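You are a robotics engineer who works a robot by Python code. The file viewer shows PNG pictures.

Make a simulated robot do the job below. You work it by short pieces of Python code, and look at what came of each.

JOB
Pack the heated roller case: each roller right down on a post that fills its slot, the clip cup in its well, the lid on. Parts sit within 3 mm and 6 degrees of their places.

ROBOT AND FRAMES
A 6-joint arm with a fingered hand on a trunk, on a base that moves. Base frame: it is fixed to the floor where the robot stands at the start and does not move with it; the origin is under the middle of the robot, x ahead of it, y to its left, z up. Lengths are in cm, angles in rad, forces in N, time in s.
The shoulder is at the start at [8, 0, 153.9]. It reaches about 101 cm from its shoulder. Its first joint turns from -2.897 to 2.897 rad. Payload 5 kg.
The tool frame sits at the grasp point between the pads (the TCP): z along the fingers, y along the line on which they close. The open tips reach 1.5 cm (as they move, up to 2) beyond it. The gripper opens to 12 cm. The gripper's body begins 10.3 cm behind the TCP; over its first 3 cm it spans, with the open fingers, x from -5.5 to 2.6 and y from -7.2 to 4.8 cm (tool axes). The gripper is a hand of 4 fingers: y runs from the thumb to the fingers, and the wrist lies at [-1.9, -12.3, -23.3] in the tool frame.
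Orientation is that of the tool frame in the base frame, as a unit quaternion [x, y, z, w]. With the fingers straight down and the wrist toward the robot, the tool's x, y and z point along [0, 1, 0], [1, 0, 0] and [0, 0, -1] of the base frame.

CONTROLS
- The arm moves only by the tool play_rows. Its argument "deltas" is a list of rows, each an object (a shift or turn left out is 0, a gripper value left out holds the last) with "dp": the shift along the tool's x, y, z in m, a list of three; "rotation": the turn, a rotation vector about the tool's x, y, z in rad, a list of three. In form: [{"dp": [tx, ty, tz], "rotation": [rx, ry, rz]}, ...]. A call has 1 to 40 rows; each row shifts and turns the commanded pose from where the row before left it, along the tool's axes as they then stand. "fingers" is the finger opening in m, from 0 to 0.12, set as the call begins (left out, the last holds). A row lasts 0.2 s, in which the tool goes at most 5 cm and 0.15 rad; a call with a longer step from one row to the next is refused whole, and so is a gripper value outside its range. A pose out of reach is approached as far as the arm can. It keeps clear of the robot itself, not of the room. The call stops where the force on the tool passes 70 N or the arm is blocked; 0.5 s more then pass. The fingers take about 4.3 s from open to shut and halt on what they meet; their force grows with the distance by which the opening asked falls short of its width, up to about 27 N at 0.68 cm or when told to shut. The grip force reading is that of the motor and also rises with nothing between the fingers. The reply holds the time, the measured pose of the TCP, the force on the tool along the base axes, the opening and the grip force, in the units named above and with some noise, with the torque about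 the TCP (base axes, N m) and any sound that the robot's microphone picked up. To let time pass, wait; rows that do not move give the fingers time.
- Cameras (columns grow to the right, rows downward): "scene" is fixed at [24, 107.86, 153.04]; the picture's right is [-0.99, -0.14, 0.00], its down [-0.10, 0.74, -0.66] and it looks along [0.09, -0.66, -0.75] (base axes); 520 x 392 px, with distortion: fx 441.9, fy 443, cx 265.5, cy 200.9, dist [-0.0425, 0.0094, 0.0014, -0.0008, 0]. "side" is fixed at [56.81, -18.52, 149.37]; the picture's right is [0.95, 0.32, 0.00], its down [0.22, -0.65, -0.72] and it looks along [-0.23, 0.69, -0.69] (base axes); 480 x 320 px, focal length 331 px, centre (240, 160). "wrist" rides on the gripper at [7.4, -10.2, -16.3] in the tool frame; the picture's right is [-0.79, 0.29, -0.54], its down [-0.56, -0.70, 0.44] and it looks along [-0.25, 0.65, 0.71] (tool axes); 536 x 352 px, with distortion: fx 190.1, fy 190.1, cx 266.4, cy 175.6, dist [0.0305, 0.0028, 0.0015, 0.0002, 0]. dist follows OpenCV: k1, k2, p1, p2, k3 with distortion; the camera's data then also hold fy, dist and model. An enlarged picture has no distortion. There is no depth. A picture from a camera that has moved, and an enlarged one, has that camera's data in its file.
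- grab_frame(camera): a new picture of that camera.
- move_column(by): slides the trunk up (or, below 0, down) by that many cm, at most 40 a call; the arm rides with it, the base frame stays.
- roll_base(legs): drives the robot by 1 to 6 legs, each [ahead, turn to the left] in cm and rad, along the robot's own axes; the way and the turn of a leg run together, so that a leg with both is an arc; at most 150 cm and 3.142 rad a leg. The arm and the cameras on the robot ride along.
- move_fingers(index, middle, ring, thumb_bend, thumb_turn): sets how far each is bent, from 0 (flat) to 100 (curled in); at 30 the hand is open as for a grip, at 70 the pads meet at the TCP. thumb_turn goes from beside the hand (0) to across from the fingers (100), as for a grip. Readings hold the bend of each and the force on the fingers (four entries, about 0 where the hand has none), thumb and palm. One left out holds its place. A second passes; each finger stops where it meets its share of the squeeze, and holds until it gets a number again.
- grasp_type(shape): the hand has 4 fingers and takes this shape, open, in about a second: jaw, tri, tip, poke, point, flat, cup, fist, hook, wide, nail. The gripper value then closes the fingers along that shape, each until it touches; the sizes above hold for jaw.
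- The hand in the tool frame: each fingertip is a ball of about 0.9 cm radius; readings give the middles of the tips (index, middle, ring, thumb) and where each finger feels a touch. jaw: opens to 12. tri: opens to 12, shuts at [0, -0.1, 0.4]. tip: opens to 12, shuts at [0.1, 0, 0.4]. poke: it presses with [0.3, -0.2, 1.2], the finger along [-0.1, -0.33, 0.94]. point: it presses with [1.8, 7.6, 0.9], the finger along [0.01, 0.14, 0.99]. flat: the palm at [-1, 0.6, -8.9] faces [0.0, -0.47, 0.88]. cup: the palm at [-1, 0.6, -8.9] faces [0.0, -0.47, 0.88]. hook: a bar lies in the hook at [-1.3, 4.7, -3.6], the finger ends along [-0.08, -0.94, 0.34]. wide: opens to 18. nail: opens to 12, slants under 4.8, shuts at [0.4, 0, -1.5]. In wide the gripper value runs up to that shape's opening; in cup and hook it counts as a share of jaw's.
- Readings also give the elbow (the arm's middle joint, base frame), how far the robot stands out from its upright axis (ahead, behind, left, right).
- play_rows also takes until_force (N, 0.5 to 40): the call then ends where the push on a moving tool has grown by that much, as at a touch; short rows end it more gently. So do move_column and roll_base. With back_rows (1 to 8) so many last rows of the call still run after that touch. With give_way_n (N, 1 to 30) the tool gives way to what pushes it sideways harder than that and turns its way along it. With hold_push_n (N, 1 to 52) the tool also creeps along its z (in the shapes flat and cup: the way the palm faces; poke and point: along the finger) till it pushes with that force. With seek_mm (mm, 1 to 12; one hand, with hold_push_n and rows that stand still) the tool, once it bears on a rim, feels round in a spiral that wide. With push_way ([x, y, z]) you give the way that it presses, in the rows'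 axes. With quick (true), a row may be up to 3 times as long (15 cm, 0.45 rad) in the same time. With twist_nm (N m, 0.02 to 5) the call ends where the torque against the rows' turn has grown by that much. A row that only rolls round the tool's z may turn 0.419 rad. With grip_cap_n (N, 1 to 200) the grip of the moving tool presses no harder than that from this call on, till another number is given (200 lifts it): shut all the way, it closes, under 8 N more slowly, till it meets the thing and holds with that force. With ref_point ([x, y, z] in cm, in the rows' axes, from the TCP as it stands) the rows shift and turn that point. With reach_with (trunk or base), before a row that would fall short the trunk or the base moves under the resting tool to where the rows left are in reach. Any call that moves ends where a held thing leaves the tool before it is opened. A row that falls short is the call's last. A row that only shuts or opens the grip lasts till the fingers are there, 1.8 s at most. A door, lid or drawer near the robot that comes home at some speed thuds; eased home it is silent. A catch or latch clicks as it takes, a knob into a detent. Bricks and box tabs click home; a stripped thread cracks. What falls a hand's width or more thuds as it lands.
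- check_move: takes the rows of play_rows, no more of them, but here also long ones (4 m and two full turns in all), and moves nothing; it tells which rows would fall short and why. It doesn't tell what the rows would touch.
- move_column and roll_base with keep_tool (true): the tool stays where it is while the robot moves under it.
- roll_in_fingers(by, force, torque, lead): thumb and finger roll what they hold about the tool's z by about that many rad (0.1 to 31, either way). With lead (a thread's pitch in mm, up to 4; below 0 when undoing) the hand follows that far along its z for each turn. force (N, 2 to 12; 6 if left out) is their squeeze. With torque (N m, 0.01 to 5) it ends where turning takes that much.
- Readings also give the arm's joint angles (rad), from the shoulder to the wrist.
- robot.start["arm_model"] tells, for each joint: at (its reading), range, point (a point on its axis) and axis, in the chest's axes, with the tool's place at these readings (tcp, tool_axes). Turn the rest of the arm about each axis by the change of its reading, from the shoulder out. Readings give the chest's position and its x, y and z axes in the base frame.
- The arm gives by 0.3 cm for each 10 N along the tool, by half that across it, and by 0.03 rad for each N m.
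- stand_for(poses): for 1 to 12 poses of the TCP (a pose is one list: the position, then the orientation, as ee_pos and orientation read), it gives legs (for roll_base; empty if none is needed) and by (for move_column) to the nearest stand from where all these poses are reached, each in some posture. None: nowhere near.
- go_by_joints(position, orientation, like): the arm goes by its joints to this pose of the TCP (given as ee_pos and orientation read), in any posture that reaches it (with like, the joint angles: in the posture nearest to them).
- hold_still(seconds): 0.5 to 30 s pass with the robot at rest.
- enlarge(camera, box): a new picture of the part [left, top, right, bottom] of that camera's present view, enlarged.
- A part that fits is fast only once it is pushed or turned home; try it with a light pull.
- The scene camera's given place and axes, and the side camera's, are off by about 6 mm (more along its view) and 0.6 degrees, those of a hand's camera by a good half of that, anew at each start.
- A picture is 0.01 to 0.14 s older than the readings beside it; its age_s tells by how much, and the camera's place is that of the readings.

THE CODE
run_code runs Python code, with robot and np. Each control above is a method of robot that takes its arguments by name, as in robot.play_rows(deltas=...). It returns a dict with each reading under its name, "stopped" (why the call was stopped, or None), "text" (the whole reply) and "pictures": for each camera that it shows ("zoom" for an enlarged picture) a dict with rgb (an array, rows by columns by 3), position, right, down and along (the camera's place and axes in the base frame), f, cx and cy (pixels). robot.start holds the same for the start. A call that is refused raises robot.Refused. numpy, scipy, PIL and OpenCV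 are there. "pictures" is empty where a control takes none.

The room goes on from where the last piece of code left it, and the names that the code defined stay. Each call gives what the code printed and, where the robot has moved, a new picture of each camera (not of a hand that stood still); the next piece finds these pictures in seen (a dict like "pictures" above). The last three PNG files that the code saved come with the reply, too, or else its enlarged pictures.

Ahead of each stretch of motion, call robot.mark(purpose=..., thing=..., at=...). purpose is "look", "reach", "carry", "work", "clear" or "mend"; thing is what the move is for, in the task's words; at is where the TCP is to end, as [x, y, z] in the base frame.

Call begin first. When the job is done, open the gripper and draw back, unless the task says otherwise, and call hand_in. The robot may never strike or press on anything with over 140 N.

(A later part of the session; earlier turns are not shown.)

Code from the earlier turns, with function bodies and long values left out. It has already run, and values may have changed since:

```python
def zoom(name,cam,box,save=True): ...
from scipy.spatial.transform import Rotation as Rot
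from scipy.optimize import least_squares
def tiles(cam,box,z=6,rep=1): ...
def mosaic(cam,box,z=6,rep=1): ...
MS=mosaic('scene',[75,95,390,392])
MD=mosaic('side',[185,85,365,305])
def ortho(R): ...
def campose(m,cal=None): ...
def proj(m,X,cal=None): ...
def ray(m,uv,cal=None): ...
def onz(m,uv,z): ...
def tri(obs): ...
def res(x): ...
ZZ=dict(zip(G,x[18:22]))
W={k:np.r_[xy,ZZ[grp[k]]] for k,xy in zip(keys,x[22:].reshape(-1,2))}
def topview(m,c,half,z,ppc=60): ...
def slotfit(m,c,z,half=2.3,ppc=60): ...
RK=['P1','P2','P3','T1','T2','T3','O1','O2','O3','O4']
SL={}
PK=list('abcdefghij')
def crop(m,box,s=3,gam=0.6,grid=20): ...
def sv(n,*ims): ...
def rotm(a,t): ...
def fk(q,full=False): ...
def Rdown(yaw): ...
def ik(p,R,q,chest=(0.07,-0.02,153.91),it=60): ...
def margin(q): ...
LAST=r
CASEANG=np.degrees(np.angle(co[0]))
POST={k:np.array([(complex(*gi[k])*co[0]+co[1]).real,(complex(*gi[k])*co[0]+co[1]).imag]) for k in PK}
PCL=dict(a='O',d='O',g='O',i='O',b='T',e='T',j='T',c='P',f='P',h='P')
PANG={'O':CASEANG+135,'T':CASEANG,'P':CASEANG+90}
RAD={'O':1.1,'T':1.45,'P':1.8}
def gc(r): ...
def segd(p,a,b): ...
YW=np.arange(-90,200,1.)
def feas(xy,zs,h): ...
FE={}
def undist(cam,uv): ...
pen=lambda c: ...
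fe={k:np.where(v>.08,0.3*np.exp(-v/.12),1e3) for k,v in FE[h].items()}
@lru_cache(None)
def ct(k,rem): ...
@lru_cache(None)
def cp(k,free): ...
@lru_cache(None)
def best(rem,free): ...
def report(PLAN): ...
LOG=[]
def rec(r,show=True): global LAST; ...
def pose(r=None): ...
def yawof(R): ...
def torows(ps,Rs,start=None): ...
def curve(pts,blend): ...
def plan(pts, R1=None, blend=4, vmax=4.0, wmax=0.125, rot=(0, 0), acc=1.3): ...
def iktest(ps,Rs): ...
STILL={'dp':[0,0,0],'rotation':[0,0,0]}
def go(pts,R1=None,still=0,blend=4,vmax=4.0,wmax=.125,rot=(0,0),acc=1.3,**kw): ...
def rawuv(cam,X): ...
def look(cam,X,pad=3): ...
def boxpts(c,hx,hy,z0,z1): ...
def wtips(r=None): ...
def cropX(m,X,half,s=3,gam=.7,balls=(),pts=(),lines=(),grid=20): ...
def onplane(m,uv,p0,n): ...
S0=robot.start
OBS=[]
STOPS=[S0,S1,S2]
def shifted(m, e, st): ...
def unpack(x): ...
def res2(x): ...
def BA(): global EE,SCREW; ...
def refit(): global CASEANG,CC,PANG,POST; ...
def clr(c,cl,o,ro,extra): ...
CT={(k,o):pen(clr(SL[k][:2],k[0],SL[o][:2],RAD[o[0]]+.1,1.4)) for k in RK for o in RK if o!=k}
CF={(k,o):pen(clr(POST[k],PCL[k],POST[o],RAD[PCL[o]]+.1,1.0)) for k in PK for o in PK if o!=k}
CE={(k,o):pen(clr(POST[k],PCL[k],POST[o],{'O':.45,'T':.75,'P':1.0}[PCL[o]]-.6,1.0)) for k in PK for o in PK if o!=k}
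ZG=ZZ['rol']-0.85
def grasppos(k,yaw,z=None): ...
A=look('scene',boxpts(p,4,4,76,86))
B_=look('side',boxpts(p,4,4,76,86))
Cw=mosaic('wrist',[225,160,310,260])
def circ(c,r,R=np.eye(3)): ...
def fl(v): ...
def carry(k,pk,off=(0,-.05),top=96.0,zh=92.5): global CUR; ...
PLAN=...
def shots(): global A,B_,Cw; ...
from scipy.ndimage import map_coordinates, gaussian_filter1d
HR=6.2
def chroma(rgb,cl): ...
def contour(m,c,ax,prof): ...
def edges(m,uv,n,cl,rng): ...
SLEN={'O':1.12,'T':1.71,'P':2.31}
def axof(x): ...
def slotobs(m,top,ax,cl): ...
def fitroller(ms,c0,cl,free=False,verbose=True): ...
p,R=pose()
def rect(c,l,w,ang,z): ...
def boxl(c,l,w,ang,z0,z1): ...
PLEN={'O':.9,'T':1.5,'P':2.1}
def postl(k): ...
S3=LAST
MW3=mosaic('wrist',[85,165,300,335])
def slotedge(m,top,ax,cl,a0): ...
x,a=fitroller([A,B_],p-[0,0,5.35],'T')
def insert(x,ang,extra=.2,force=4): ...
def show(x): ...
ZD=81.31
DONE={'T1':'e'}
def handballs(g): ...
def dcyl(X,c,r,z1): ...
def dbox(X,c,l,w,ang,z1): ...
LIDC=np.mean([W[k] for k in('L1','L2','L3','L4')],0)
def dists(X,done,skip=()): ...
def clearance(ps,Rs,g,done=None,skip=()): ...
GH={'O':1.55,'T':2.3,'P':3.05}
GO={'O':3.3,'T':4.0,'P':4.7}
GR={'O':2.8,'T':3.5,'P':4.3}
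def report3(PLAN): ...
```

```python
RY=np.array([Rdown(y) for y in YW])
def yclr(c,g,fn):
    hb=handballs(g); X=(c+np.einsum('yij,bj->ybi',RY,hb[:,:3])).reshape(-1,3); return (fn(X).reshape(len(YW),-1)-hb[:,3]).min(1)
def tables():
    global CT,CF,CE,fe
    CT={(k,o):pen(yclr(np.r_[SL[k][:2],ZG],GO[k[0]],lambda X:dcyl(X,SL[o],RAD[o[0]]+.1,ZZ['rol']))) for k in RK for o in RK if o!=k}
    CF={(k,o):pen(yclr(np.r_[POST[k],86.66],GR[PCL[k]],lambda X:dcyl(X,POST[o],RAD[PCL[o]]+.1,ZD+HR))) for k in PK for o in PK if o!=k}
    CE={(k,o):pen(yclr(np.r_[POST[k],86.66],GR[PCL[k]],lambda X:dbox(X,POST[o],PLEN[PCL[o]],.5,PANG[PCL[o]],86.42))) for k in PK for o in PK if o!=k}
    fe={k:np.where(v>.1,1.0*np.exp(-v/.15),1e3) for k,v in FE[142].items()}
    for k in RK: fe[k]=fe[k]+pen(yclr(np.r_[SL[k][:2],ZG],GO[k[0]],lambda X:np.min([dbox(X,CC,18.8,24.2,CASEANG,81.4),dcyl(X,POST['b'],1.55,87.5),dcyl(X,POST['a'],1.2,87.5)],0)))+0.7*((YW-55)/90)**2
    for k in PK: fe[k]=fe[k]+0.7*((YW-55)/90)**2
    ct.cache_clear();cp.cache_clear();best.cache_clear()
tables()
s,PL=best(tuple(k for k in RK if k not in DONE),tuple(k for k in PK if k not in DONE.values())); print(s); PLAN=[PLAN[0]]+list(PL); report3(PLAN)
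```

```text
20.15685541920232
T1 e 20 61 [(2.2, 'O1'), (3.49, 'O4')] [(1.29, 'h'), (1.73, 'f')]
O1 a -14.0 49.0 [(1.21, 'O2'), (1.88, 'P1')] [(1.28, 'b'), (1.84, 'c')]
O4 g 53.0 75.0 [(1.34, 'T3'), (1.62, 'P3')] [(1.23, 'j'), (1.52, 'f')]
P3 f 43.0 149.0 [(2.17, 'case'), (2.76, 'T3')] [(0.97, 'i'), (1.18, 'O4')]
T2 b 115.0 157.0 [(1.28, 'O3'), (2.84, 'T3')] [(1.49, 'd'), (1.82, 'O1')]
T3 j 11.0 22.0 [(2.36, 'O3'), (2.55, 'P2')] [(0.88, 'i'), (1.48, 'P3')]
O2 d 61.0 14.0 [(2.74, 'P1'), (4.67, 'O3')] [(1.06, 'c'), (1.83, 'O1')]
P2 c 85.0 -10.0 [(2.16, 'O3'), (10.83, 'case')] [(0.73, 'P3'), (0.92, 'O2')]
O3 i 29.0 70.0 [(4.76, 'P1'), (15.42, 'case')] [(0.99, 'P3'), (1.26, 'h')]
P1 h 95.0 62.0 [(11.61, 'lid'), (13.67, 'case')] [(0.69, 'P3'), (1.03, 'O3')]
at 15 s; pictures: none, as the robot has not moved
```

```python
def plan(pts,R1=None,blend=4,vmax=4.0,wmax=.125,rot=(0,0),acc=1.3):
    p,R=pose(); R1=R if R1 is None else R1
    C,u=curve([p]+list(pts),blend); L=u[-1]
    rv=Rot.from_matrix(R.T@R1).as_rotvec(); ang=np.linalg.norm(rv)
    w=np.clip((u-rot[0])/max(L-rot[0]-rot[1],1e-6),0,1); w=.6*w+.4*w*w*(3-2*w)
    du=np.diff(u); um=u[1:]-du/2
    v=np.minimum(np.minimum(vmax,wmax*du/(np.diff(w)*ang+1e-9)),np.minimum(1.2+.4*um,.7+.3*(L-um)))
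    v=np.minimum(v,np.sqrt(2*acc*np.minimum(um,L-um)))
    for i in range(1,len(v)): v[i]=min(v[i],np.sqrt(v[i-1]**2+2*acc*du[i]))
    for i in range(len(v)-2,-1,-1): v[i]=min(v[i],np.sqrt(v[i+1]**2+2*acc*du[i]))
    T=np.r_[0,np.cumsum(du/v)]; n=max(2,int(np.ceil(T[-1]))); s=np.linspace(0,T[-1],n+1)[1:]
    ps=np.stack([np.interp(s,T,C[:,i]) for i in range(3)],1); ws=np.interp(s,T,w)
    return ps,[R@Rot.from_rotvec(rv*x).as_matrix() for x in ws]
NM={'O':'small roller','T':'medium roller','P':'large roller'}
def release():
    k,pk,_=CUR; DONE[k]=pk; p,R=pose()
    robot.mark(purpose='clear',thing=NM[k[0]],at=fl(p))
    rec(robot.play_rows(deltas=[STILL],fingers=GR[k[0]]/100))
def fetch(k):
    want=[x for x in PLAN if x[0]==k][0]; p,R=pose(); t=grasppos(k,want[2]); R1=Rdown(want[2])
    robot.mark(purpose='reach',thing=NM[k[0]],at=fl(t))
    kw=dict(blend=[(4.5,6),(6,6)],rot=(3.5,5)); pts=[np.r_[p[:2],94.5],np.r_[t[:2],92.5],t]
    ps,Rs=plan(pts,R1,**kw); c=clearance(ps[3:],Rs[3:],GO[k[0]],skip=(CUR[0],)); print('clear',c); assert c[0][0]>.3
    go(pts,R1,fingers=GO[k[0]]/100,**kw)
    assert LAST['stopped'] is None and max(LAST['finger forces'])<.8
    rec(robot.play_rows(deltas=[STILL],fingers=0.0,grip_cap_n=7.5))
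    assert abs(LAST['finger_gap']-GH[k[0]])<.4
def measure():
    k,pk,rel=CUR; shots(); p,R=pose(); x,a=fitroller([A,B_],p-[0,0,5.38],k[0]); print(' off post',(x[:2]-POST[pk]).round(2),'in tool',(R.T@(x[:3]-p)).round(2))
    o=[slotedge(m,x[:3]+axof(x)*HR,axof(x),k[0],PANG[k[0]]) for m in(A,B_,Cw)]; o=[v for v in o if v]
    print(' want %.1f'%PANG[k[0]],[(v['cam'],round(float(v['ang']),1),round(float(v['inl']),2),v['off'].round(2)) for v in o])
    w=np.array([v['inl']**3*{'scene':1,'side':.25,'wrist':2}[v['cam']] for v in o]); ang=float(w@[v['ang'] for v in o]/w.sum()); print(' ang %.1f'%ang)
    show(x); return x,ang
release(); fetch('O1'); carry('O1','a',off=(0,-.03)); x,ang=measure()
```

```text
t 17.0 stop None p [29.51 66.84 86.43] yaw 63.29 tilt [ 0.11 -0.03] F [-0.6, 0.0, 0.4] T [-0.02, 0.02, 0.02] gap 3.43 gf 0.0 ff [0.1, 0.1, 0.0, 0.0, 0.0, 0.0] 
   tips [[1.12, 2.6, 0.48], [-1.05, 2.72, 0.58], [-3.32, -0.91, -6.61], [0.02, -2.79, 0.41]] q [-1.258, 0.518, 0.0, 1.175, -0.108, -1.056, 0.176] chest [0.01, 0.1, 142.87]
   >> mean force: [-0.04, 0.31, 0.99]
   >> joints allow a turn about the tool's z of: [1.222, -1.222]
clear [(0.56, 'O1'), (1.21, 'O2'), (1.88, 'P1')]
18 rows; ik (np.float64(0.42), np.float64(0.12), array([-1.04,  0.45,  0.  ,  1.16, -0.62, -1.43,  1.32]))
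t 21.0 stop None p [48.51 46.44 82.05] yaw -13.81 tilt [ 0.03 -0.41] F [0.8, 0.2, -0.5] T [-0.02, -0.04, 0.01] gap 3.32 gf 0.1 ff [0.1, 0.0, 0.0, 0.0, 0.0, 0.0] 
   tips [[1.12, 2.6, 0.48], [-1.2, 2.54, 0.48], [-3.32, -0.91, -6.61], [-0.04, -2.69, 0.46]] q [-1.037, 0.45, 0.0, 1.155, -0.623, -1.429, 1.309] chest [0.02, 0.09, 142.87]
   >> joints allow a turn about the tool's z of: [0.698, -2.618]
t 22.5 stop None p [48.53 46.46 81.76] yaw -13.81 tilt [ 0.03 -0.41] F [0.1, 0.7, 2.1] T [-0.01, 0.02, 0.01] gap 1.5 gf 5.6 ff [2.3, 3.4, 0.1, 0.0, 5.9, 0.0] 
   tips [[1.04, 1.78, 0.46], [-1.19, 1.59, 0.44], [-3.34, -0.95, -7.02], [-0.04, -1.83, 0.38]] q [-1.038, 0.45, 0.0, 1.154, -0.623, -1.428, 1.311] chest [0.0, 0.09, 142.87]
   >> mean force: [0.0, 0.08, 0.54]
   >> touch: [[0.74, 1.11, 0.57], [-0.77, 1.11, 0.48], -, [0.14, -1.11, 0.33]]
   >> joints allow a turn about the tool's z of: [0.698, -2.618]
target [33.888 56.721 92.5  ] 49.441902868942
16 rows; ik (np.float64(0.41), np.float64(0.15), array([-1.17,  0.34,  0.  ,  1.64, -0.19, -1.36,  0.29]))
t 26.2 stop None p [33.88 56.77 92.7 ] yaw 49.50 tilt [0.01 0.36] F [1.0, 1.0, 0.4] T [0.0, -0.01, 0.03] gap 1.44 gf 7.6 ff [3.1, 5.1, 0.1, 0.1, 7.4, 0.0] 
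   tips [[1.07, 1.65, 0.37], [-1.19, 1.59, 0.44], [-3.3, -0.48, -7.72], [-0.12, -1.87, 0.37]] q [-1.173, 0.339, 0.0, 1.646, -0.185, -1.36, 0.29] chest [0.01, 0.08, 142.87]
   >> touch: [[0.75, 1.17, 0.49], [-0.86, 1.04, 0.47], -, [0.02, -1.15, 0.31]]
   >> joints allow a turn about the tool's z of: [1.92, -2.269]
 bottom [33.74  57.011 87.137] lean deg [ 1.72 -2.71]  n [('scene', 0, 0, 19), ('side', 10, 18, 30)] med res 0.05 slot [('scene', 158.2), ('side', 158.6)]
 off post [-0.13  0.31] in tool [0.24 0.06 5.56]
 want 158.3 [('scene', 158.0, 0.97, array([0.01, 0.01])), ('side', 158.1, 0.97, array([-0.  ,  0.01])), ('wrist', 157.9, 0.97, array([-0.03,  0.  ]))]
 ang 158.0
at 26 s; pictures: scene, wrist, side, a.png
```

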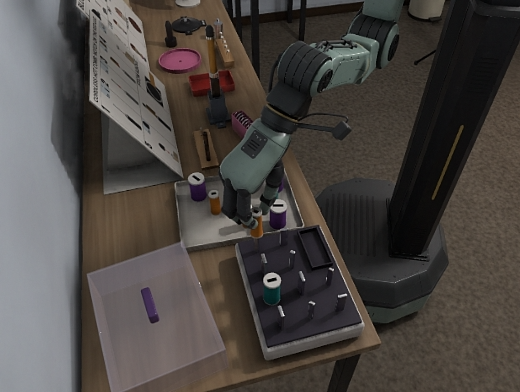

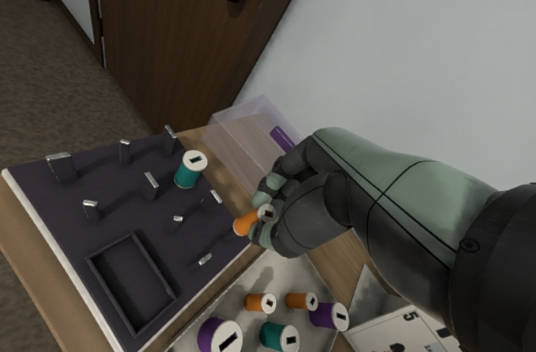

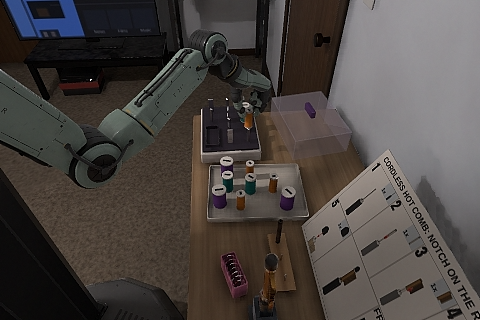

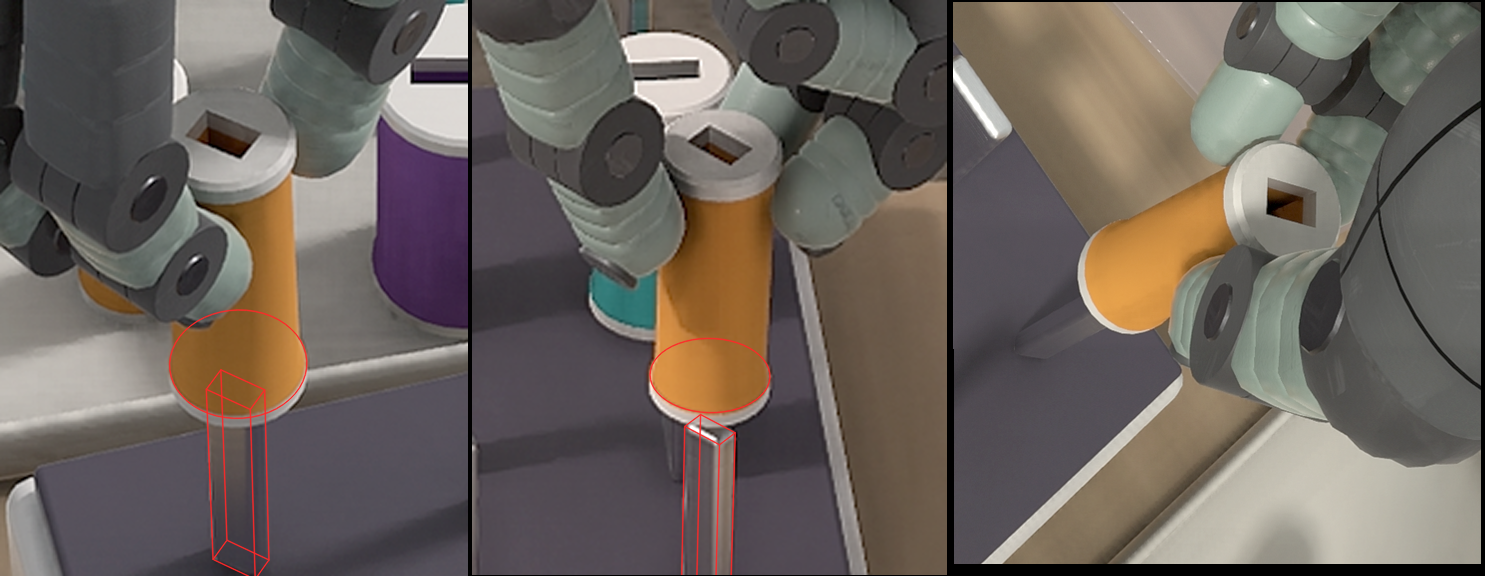

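```python
def align(x,ang,gap=.28):
    k,pk,_=CUR; p,R=pose(); ax=axof(x); da=(PANG[k[0]]-ang+90)%180-90
    D=Rot.from_rotvec([0,0,np.radians(da)]).as_matrix()@Rot.from_rotvec(np.cross(ax,[0,0,1])).as_matrix(); R1=D@R
    p1=np.r_[POST[pk],min(x[2],86.42+gap)]+D@(p-x[:3]); rv=Rot.from_matrix(R.T@R1).as_rotvec(); print(' corr',(p1-p).round(2),np.degrees(rv).round(1))
    rec(robot.play_rows(deltas=torows([p+(p1-p)*a for a in(.6,1)],[R@Rot.from_rotvec(rv*a).as_matrix() for a in(.6,1)])))
    return measure()
def good(x,ang,tol=.13):
    k,pk,_=CUR; return np.linalg.norm(x[:2]-POST[pk])<tol and np.degrees(np.linalg.norm(x[3:5]))<1.5 and abs((PANG[k[0]]-ang+90)%180-90)<4
x,ang=align(x,ang)
if good(x,ang): y=insert(x,ang,extra=.12)
```

```text
corr [-0.04 -0.05 -0.43] [ 0.9 -3.1 -0.4]
t 27.0 stop None p [33.68 56.71 92.34] yaw 49.96 tilt [ 1.57 -2.4 ] F [0.1, 0.3, 0.2] T [-0.02, -0.02, 0.0] gap 1.44 gf 7.9 ff [3.0, 5.1, 0.1, 0.0, 7.2, 0.0] 
   tips [[1.07, 1.65, 0.37], [-1.19, 1.59, 0.44], [-3.3, -0.48, -7.72], [-0.12, -1.87, 0.37]] q [-1.192, 0.354, 0.0, 1.62, -0.229, -1.381, 0.278] chest [0.0, 0.1, 142.87]
   >> touch: [[0.72, 1.09, 0.53], [-0.79, 0.99, 0.42], -, [-0.03, -1.05, 0.42]]
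   >> joints allow a turn about the tool's z of: [1.92, -2.094]
 bottom [33.884 56.683 86.719] lean deg [-0.13 -0.12]  n [('scene', 0, 0, 20), ('side', 10, 18, 30)] med res 0.03 slot [('scene', 158.6), ('side', 159.2)]
 off post [ 0.01 -0.02] in tool [0.1  0.19 5.62]
 want 158.3 [('scene', 158.2, 0.94, array([0.02, 0.  ])), ('side', 158.7, 0.82, array([-0.01,  0.01])), ('wrist', 158.6, 1.0, array([ 0.03, -0.02]))]
 ang 158.5
 corr [-0.01  0.02  0.  ] turn -0.2 gap 0.30
t 30.3 stop None p [33.91 56.76 86.8 ] yaw 49.49 tilt [ 1.66 -2.44] F [-0.4, 0.0, 1.4] T [-0.03, 0.02, -0.01] gap 1.44 gf 7.8 ff [3.1, 5.1, 0.0, 0.0, 7.6, 0.1] 
   tips [[1.07, 1.65, 0.37], [-1.19, 1.59, 0.44], [-3.3, -0.48, -7.72], [-0.12, -1.87, 0.37]] q [-1.192, 0.328, 0.0, 1.496, -0.244, -1.237, 0.325] chest [0.01, 0.09, 142.87]
   >> touch: [[0.71, 1.06, 0.47], [-0.81, 1.0, 0.51], -, [0.02, -1.15, 0.4]]
   >> joints allow a turn about the tool's z of: [1.571, -1.92]
 bottom [33.897 56.692 81.341] lean deg [ 0.13 -0.11]  n [('scene', 0, 0, 28), ('side', 10, 18, 30)] med res 0.02 slot [('scene', 157.8), ('side', 159.1)]
 off post [ 0.03 -0.01] above deck 0.03
at 30 s; pictures: scene, wrist, side, a.png
```

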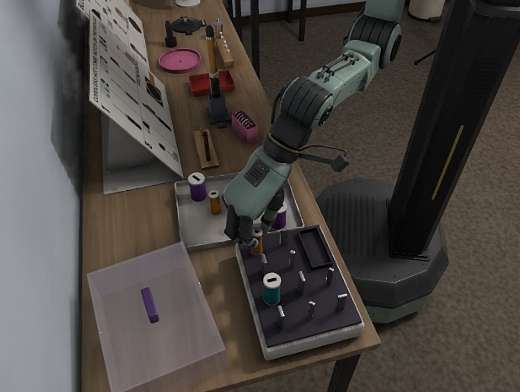

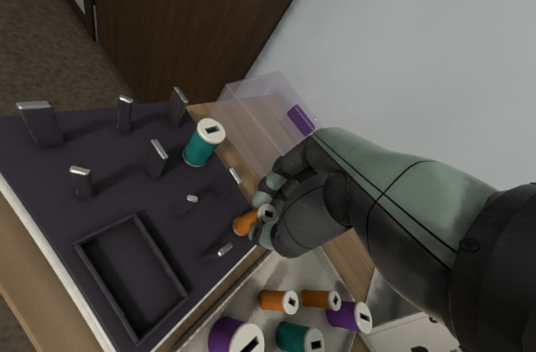

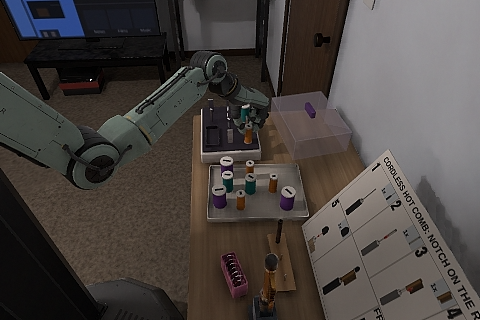

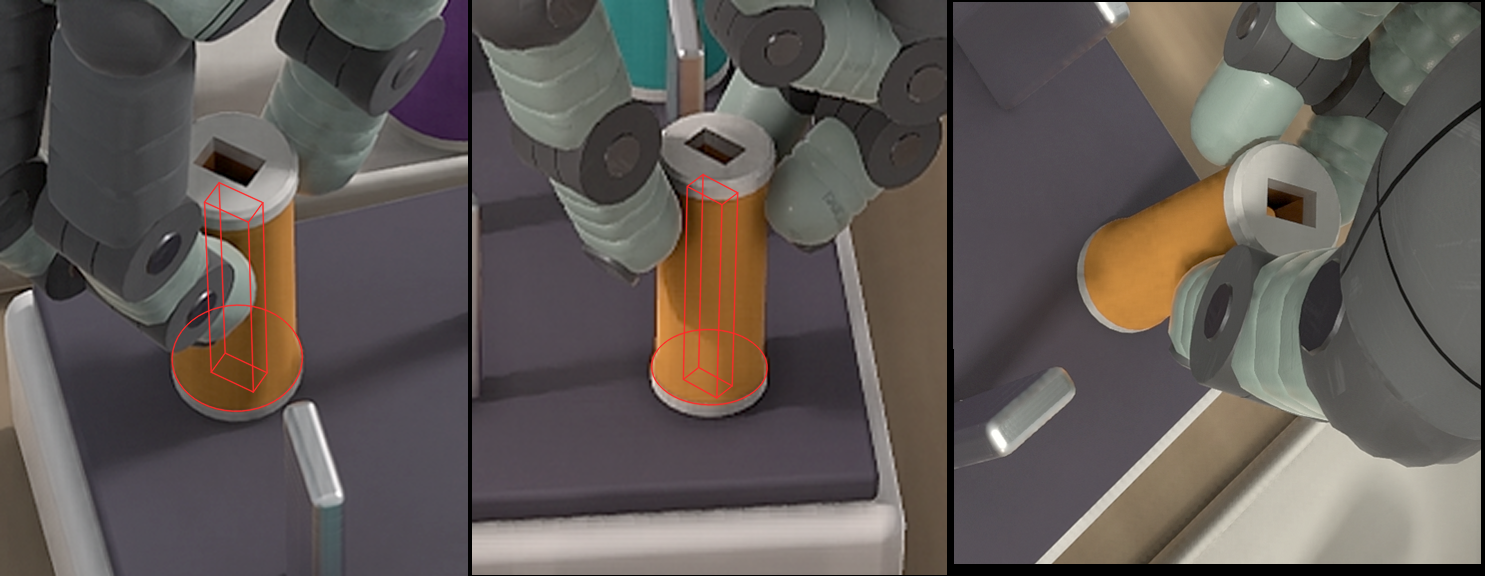

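```python
def fkw(r):
    p,R=fk(np.array(r['joint angles'])); CA=np.array(r['chest axes']).T; return np.array(r['chest position'])+CA@p,CA@R
for r in [S0]+LOG:
    p,R=fkw(r); pm,Rm=pose(r); print(r['t'],p.round(2),(pm-p).round(2),np.degrees(Rot.from_matrix(Rm@R.T).as_rotvec()).round(2),'fk tilt',np.degrees(R[:2,2]).round(2),'yaw %.2f'%yawof(R))
```

```text
0.0 [  3.75  59.36 107.24] [-0.15  0.12 -0.1 ] [0.13 0.08 0.01] fk tilt [ 0.   -0.05] yaw -0.01
2.7 [ 3.67 59.56 96.33] [ 0.04 -0.05 -0.15] [0.02 0.05 0.01] fk tilt [-0.03  0.06] yaw -0.01
6.0 [46.41 50.98 85.32] [ 0.02 -0.11  0.08] [0.03 0.08 0.  ] fk tilt [-0.01  0.04] yaw 19.95
7.2 [46.62 51.1  81.7 ] [ 0.01 -0.02  0.06] [0.07 0.1  0.  ] fk tilt [ 0.01 -0.01] yaw 19.95
8.9 [46.61 51.09 81.72] [ 0.02 -0.    0.09] [ 0.05 -0.03  0.  ] fk tilt [0.04 0.04] yaw 19.95
12.1 [29.58 66.83 92.22] [-0.1   0.07  0.15] [0.01 0.06 0.01] fk tilt [ 0.03 -0.13] yaw 60.92
15.5 [29.46 66.86 86.56] [ 0.15 -0.05  0.1 ] [ 0.07 -0.03  0.06] fk tilt [0.1  0.01] yaw 63.34
17.0 [29.6  66.82 86.41] [-0.09  0.02  0.02] [ 0.03 -0.03  0.05] fk tilt [ 0.08 -0.06] yaw 63.24
21.0 [48.5  46.47 81.88] [ 0.01 -0.03  0.17] [-0.01 -0.14 -0.08] fk tilt [-0.11 -0.41] yaw -13.73
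22.5 [48.44 46.52 81.85] [ 0.09 -0.06 -0.09] [-0.06 -0.13 -0.08] fk tilt [-0.09 -0.35] yaw -13.73
26.2 [33.8  56.8  92.68] [ 0.08 -0.03  0.02] [-0.05 -0.04 -0.05] fk tilt [-0.03  0.41] yaw 49.56
27.0 [33.77 56.7  92.28] [-0.09  0.01  0.06] [-0.02  0.09 -0.  ] fk tilt [ 1.65 -2.38] yaw 49.96
30.3 [33.92 56.76 86.83] [-0.01  0.   -0.03] [-0.11 -0.06  0.15] fk tilt [ 1.6  -2.34] yaw 49.34
at 30 s; pictures: none, as the robot has not moved
```

```python
def rawpose(r): return np.array(r['ee_pos'],float),Rot.from_quat(r['orientation']).as_matrix()
def pose(r=None):
    if r is not None: return rawpose(r)
    p,R=rawpose(LAST); p2,R2=fkw(LAST)
    return ((p+p2+[0,0,.03])/2 if np.linalg.norm(p-p2)<.4 else p),R
OFF={'O':.0,'T':-.03,'P':-.04}
def place():
    global x,ang,y
    x,ang=measure()
    if not good(x,ang,.16):
        x,ang=align(x,ang)
        if not good(x,ang): print('NOT ALIGNED'); return
    y=insert(x,ang,extra=.15)
release(); fetch('O4'); carry('O4','g',off=(0,0)); x,ang=measure()
```

```text
t 31.7 stop None p [33.88  56.71  86.754] yaw 49.49 tilt [ 1.66 -2.44] F [0.1, 0.0, 0.0] T [-0.02, -0.02, 0.03] gap 2.97 gf 0.1 ff [0.0, 0.1, 0.0, 0.0, 0.0, 0.1] 
   tips [[1.08, 2.37, 0.34], [-1.21, 2.31, 0.38], [-3.33, -0.82, -6.69], [0.03, -2.53, 0.43]] q [-1.192, 0.326, 0.0, 1.496, -0.243, -1.236, 0.325] chest [0.01, 0.09, 142.87]
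   >> mean force: [-0.17, -0.08, 0.36]
   >> joints allow a turn about the tool's z of: [1.571, -1.92]
clear [(0.53, 'O4'), (1.37, 'T3'), (1.63, 'P3')]
12 rows; ik (np.float64(0.58), np.float64(0.11), array([-0.98,  0.12,  0.  ,  1.63, -0.04, -1.1 ,  0.06]))
t 34.4 stop None p [37.689 46.565 81.725] yaw 52.66 tilt [-0.18 -0.18] F [-0.5, 0.3, 0.5] T [0.02, 0.03, -0.01] gap 3.35 gf 0.0 ff [0.0, 0.1, 0.1, 0.0, 0.0, 0.0] 
   tips [[1.2, 2.55, 0.49], [-1.16, 2.5, 0.43], [-3.36, -0.92, -6.55], [-0.08, -2.63, 0.44]] q [-0.981, 0.12, 0.0, 1.627, -0.042, -1.107, 0.066] chest [0.02, 0.09, 142.87]
   >> joints allow a turn about the tool's z of: [2.443, -2.269]
t 36.1 stop None p [37.68  46.595 81.743] yaw 53.17 tilt [-0.07 -0.22] F [0.0, 0.1, -0.3] T [-0.01, -0.01, -0.01] gap 1.77 gf 6.3 ff [2.1, 2.9, 0.0, 0.0, 5.1, 0.0] 
   tips [[1.23, 1.81, 0.42], [-1.12, 1.79, 0.44], [-3.26, -0.81, -7.17], [0.01, -1.68, 0.34]] q [-0.979, 0.12, 0.0, 1.627, -0.035, -1.105, 0.056] chest [0.01, 0.09, 142.87]
   >> mean force: [-0.01, 0.09, -0.13]
   >> touch: [[0.75, 1.35, 0.36], [-0.68, 1.25, 0.38], -, [0.22, -0.93, 0.24]]
   >> joints allow a turn about the tool's z of: [2.443, -2.269]
target [19.437 62.433 92.5  ] 74.93650620359318
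15 rows; ik (np.float64(0.51), np.float64(0.1), array([-1.37,  0.37,  0.  ,  1.6 , -0.04, -1.32,  0.06]))
t 39.6 stop None p [19.401 62.408 92.512] yaw 74.83 tilt [0. 0.] F [0.2, -0.9, 0.2] T [0.02, -0.01, 0.01] gap 1.76 gf 7.9 ff [2.8, 3.8, 0.1, 0.0, 5.9, 0.1] 
   tips [[1.12, 1.82, 0.51], [-1.13, 1.74, 0.3], [-3.34, -0.52, -7.72], [0.01, -1.68, 0.34]] q [-1.372, 0.367, 0.0, 1.6, -0.042, -1.323, 0.063] chest [0.0, 0.1, 142.87]
   >> touch: [[0.69, 1.29, 0.43], [-0.66, 1.18, 0.36], -, [0.04, -0.83, 0.26]]
   >> joints allow a turn about the tool's z of: [2.094, -1.92]
 bottom [19.43 62.43 87.18] lean deg [-0.1   2.21]  n [('scene', 0, 0, 19), ('side', 6, 18, 30)] med res 0.04 slot []
 off post [-0.01 -0.  ] in tool [-0.02  0.03  5.33]
 want 158.3 [('scene', 156.2, 0.26, array([ 0.02, -0.02])), ('side', 156.2, 0.71, array([ 0.01, -0.01])), ('wrist', 156.3, 1.0, array([0.02, 0.06]))]
 ang 156.3
at 40 s; pictures: scene, wrist, side, a.png
```

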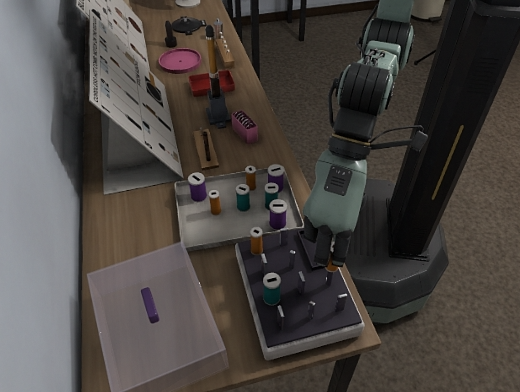

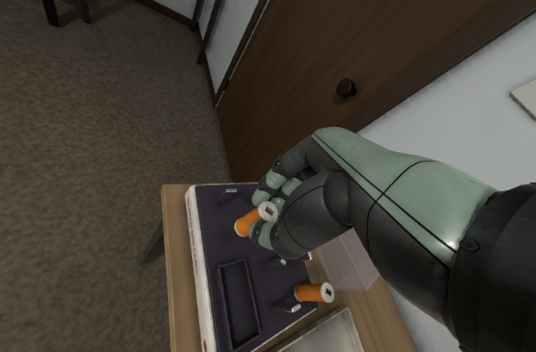

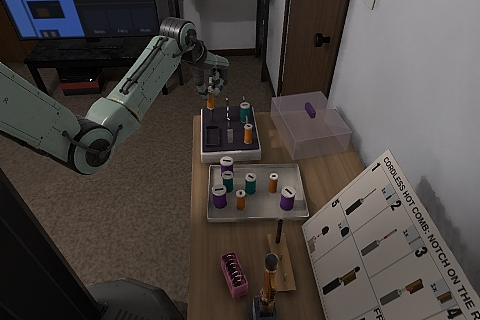

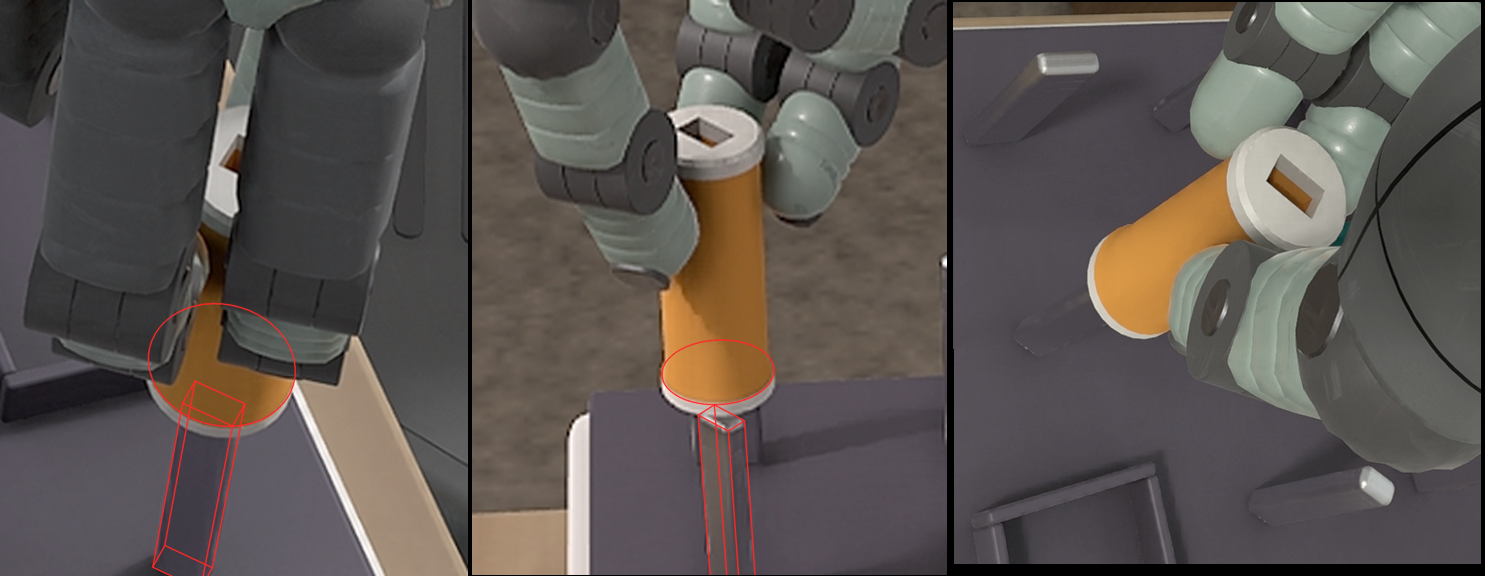

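```python
y=insert(x,ang,extra=.15)
```

```text
corr [ 0.02 -0.2  -0.  ] turn 2.0 gap 0.76
t 42.9 stop None p [19.493 62.285 86.55 ] yaw 76.77 tilt [-0.05  2.54] F [-0.8, -0.2, 1.6] T [-0.03, 0.0, -0.02] gap 1.79 gf 7.6 ff [2.9, 3.8, 0.0, 0.1, 6.2, 0.0] 
   tips [[1.12, 1.82, 0.51], [-1.13, 1.74, 0.3], [-3.34, -0.52, -7.72], [0.01, -1.68, 0.34]] q [-1.358, 0.305, 0.0, 1.497, -0.003, -1.112, 0.023] chest [0.0, 0.08, 142.88]
   >> touch: [[0.72, 1.24, 0.38], [-0.62, 1.25, 0.4], -, [0.1, -0.87, 0.3]]
   >> joints allow a turn about the tool's z of: [1.92, -1.745]
 bottom [19.441 62.468 81.297] lean deg [ 0.16 -0.53]  n [('scene', 0, 0, 22), ('side', 4, 18, 30)] med res 0.08 slot [('side', 159.1)]
 off post [0.   0.04] above deck -0.01
at 43 s; pictures: scene, wrist, side, a.png
```

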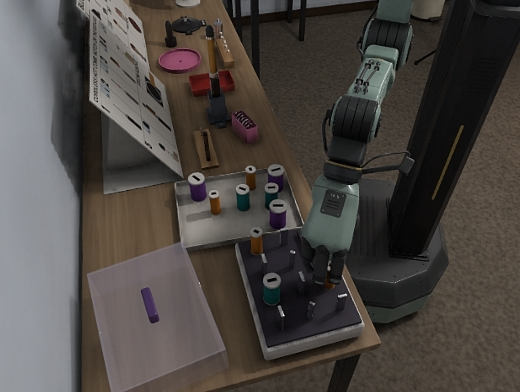

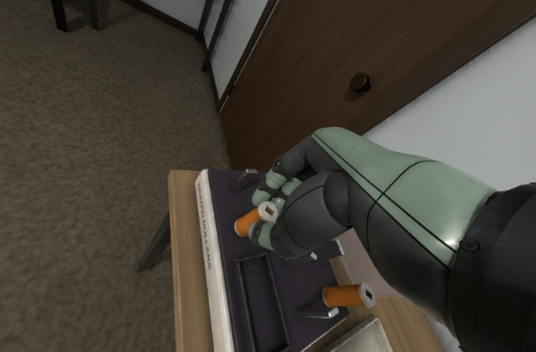

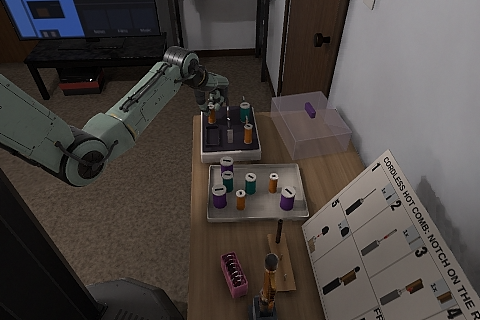

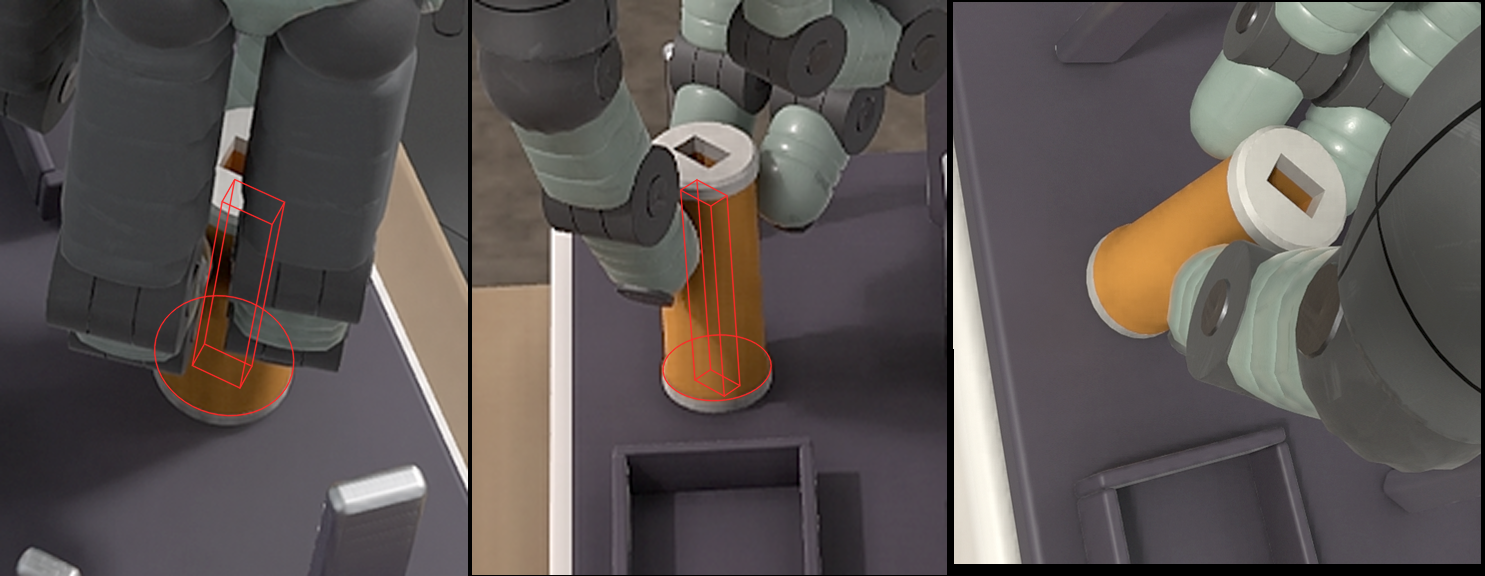

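```python
OFF={'O':.06,'T':-.0,'P':-.02}
release(); fetch('P3'); carry('P3','f',off=(0,-.02)); x,ang=measure()
```

```text
t 44.4 stop None p [19.463 62.312 86.547] yaw 76.77 tilt [-0.05  2.54] F [-0.2, -0.3, -0.2] T [0.0, 0.0, -0.02] gap 2.87 gf 0.0 ff [0.0, 0.0, 0.1, 0.0, 0.0, 0.0] 
   tips [[1.18, 2.25, 0.47], [-1.14, 2.35, 0.48], [-3.26, -0.69, -6.64], [0.04, -2.36, 0.3]] q [-1.358, 0.305, 0.0, 1.496, -0.003, -1.11, 0.023] chest [0.01, 0.1, 142.87]
   >> mean force: [-0.35, 0.05, 0.56]
   >> joints allow a turn about the tool's z of: [1.92, -1.745]
clear [(0.51, 'P3'), (2.17, 'case'), (2.76, 'T3')]
14 rows; ik (np.float64(0.57), np.float64(0.11), array([-1.16,  0.02,  0.  ,  1.75, -0.26, -1.18,  0.44]))
t 47.6 stop None p [31.142 45.268 81.799] yaw 43.23 tilt [-0.05 -0.11] F [-0.2, 0.1, -0.1] T [-0.01, 0.0, 0.01] gap 4.69 gf 0.2 ff [0.1, 0.0, 0.1, 0.0, 0.0, 0.0] 
   tips [[1.19, 3.33, 0.49], [-1.13, 3.4, 0.55], [-3.36, -0.75, -6.54], [0.02, -3.22, 0.26]] q [-1.159, 0.019, 0.0, 1.749, -0.262, -1.176, 0.431] chest [0.02, 0.08, 142.87]
   >> joints allow a turn about the tool's z of: [1.745, -3.316]
t 49.1 stop None p [31.135 45.269 81.788] yaw 43.23 tilt [-0.05 -0.11] F [-0.1, 0.3, -0.7] T [-0.01, -0.01, -0.01] gap 3.13 gf 7.3 ff [4.0, 3.2, 0.0, 0.1, 7.5, 0.1] 
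   tips [[1.08, 2.42, 0.46], [-1.21, 2.36, 0.52], [-3.27, -0.88, -7.11], [0.0, -2.61, 0.28]] q [-1.159, 0.019, 0.0, 1.749, -0.262, -1.176, 0.433] chest [0.02, 0.09, 142.87]
   >> mean force: [-0.11, 0.02, 0.34]
   >> touch: [[0.93, 1.73, 0.47], [-0.77, 1.66, 0.46], -, [-0.16, -1.84, 0.28]]
   >> joints allow a turn about the tool's z of: [1.745, -3.316]
target [24.461 64.618 92.5  ] 148.78195666591427
21 rows; ik (np.float64(0.34), np.float64(0.16), array([-1.13,  0.8 ,  0.  ,  0.84,  0.64, -1.56, -1.44]))
t 53.8 stop None p [24.545 64.666 92.425] yaw 148.57 tilt [-0.04 -0.16] F [-0.1, 0.6, -0.4] T [-0.01, -0.01, 0.01] gap 3.04 gf 7.7 ff [3.3, 3.1, 0.1, 0.0, 6.9, 0.0] 
   tips [[1.19, 2.45, 0.51], [-1.21, 2.36, 0.52], [-3.3, -0.57, -7.8], [0.0, -2.61, 0.28]] q [-1.133, 0.803, 0.0, 0.833, 0.642, -1.559, -1.442] chest [0.02, 0.14, 142.87]
   >> touch: [[0.9, 1.78, 0.45], [-0.8, 1.7, 0.53], -, [-0.07, -1.83, 0.31]]
   >> joints allow a turn about the tool's z of: [3.142, -0.175]
 bottom [24.354 64.381 87.057] lean deg [0.65 1.4 ]  n [('scene', 2, 5, 29), ('side', 18, 6, 30)] med res 0.08 slot [('side', 113.6)]
 off post [-0.12 -0.23] in tool [0.33 0.02 5.37]
 want 113.3 [('side', 113.6, 0.5, array([ 0.01, -0.01])), ('wrist', 113.9, 0.93, array([ 0.07, -0.04]))]
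 ang 113.9
at 54 s; pictures: scene, wrist, side, a.png
```

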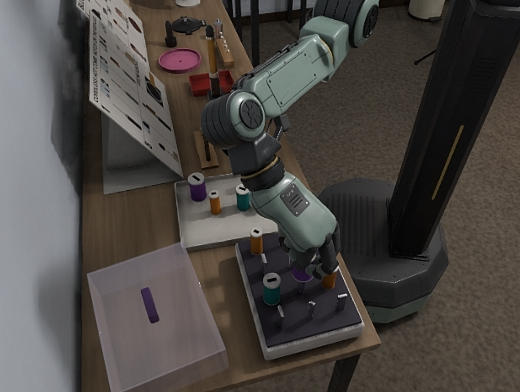

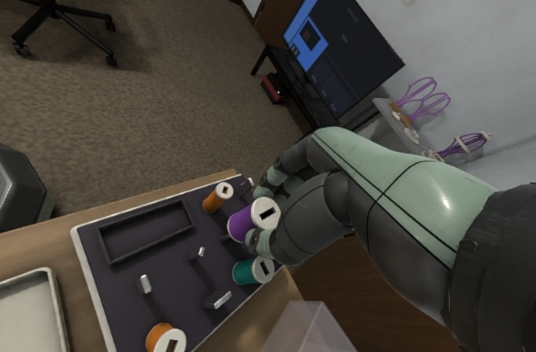

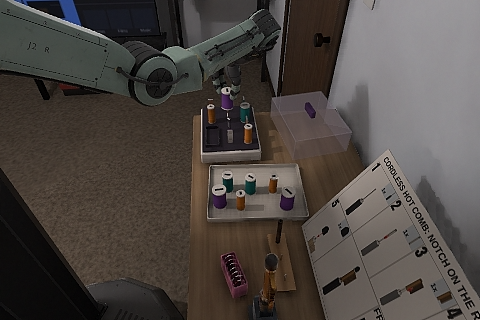

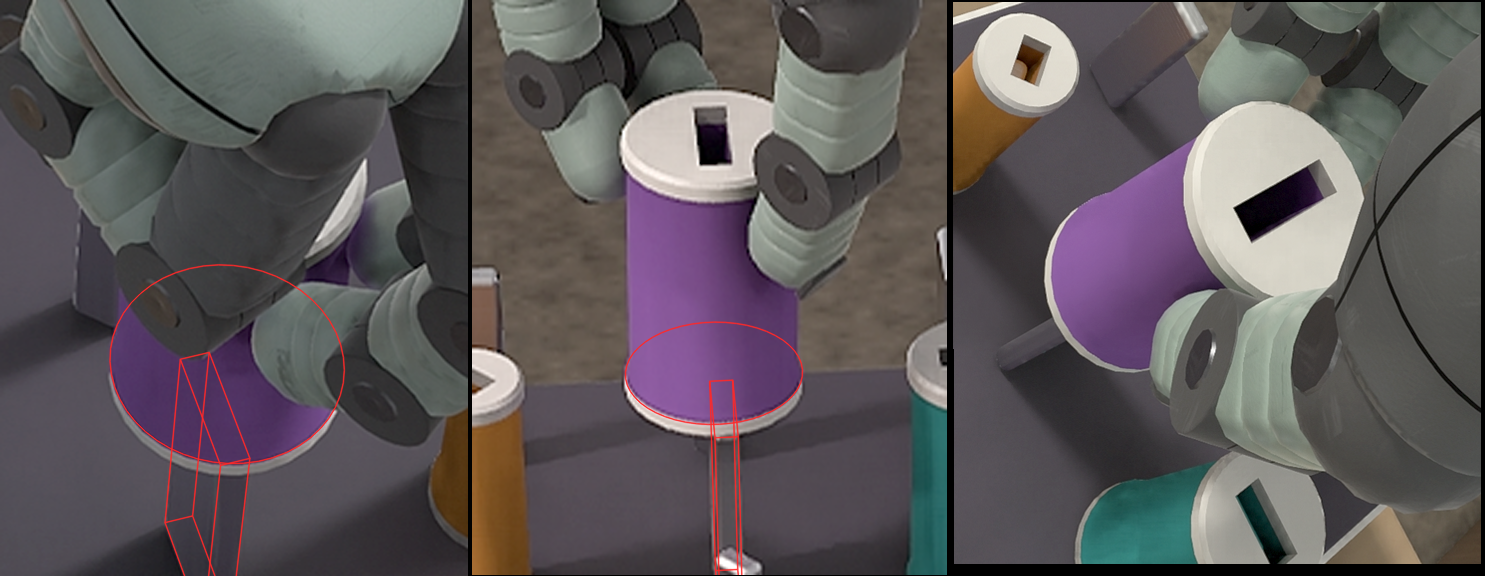

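```python
x,ang=align(x,ang)
if good(x,ang): y=insert(x,ang,extra=.15)
```

```text
corr [ 0.06  0.09 -0.35] [-0.2 -1.5  0.6]
t 54.4 stop None p [24.587 64.742 92.208] yaw 147.90 tilt [0.66 1.41] F [0.1, -0.8, -0.2] T [-0.01, -0.01, 0.0] gap 3.04 gf 7.7 ff [3.4, 3.1, 0.0, 0.0, 6.9, 0.0] 
   tips [[1.19, 2.45, 0.51], [-1.21, 2.36, 0.52], [-3.3, -0.57, -7.8], [0.0, -2.61, 0.28]] q [-1.133, 0.778, 0.0, 0.874, 0.642, -1.543, -1.442] chest [0.02, 0.09, 142.87]
   >> touch: [[0.91, 1.72, 0.43], [-0.75, 1.71, 0.51], -, [-0.12, -1.89, 0.28]]
   >> joints allow a turn about the tool's z of: [3.142, -0.349]
 bottom [24.504 64.636 86.804] lean deg [-0.31 -0.07]  n [('scene', 4, 5, 30), ('side', 18, 5, 30)] med res 0.22 slot [('side', 113.1)]
 off post [0.03 0.03] in tool [ 0.28 -0.    5.4 ]
 want 113.3 [('side', 113.1, 0.66, array([ 0.02, -0.01])), ('wrist', 113.0, 0.9, array([ 0.11, -0.08]))]
 ang 113.0
 corr [-0.03 -0.03  0.  ] turn 0.3 gap 0.38
t 57.6 stop None p [24.558 64.847 86.68 ] yaw 147.90 tilt [0.66 1.41] F [0.1, -0.3, 3.5] T [-0.06, 0.0, 0.02] gap 3.08 gf 7.6 ff [3.5, 4.4, 0.0, 0.1, 7.9, 0.0] 
   tips [[1.19, 2.45, 0.51], [-1.04, 2.28, 0.43], [-3.3, -0.57, -7.8], [0.0, -2.61, 0.28]] q [-1.133, 0.813, 0.0, 0.642, 0.654, -1.386, -1.56] chest [0.01, 0.09, 142.88]
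   >> touch: [[0.87, 1.69, 0.55], [-0.77, 1.7, 0.41], -, [-0.12, -1.9, 0.28]]
   >> joints allow a turn about the tool's z of: [2.967, 0.0]
 bottom [24.478 64.669 81.327] lean deg [ 0.02 -0.7 ]  n [('scene', 2, 2, 29), ('side', 17, 4, 21)] med res 0.05 slot [('side', 113.9)]
 off post [-0.    0.06] above deck 0.02
at 58 s; pictures: scene, wrist, side, a.png
```

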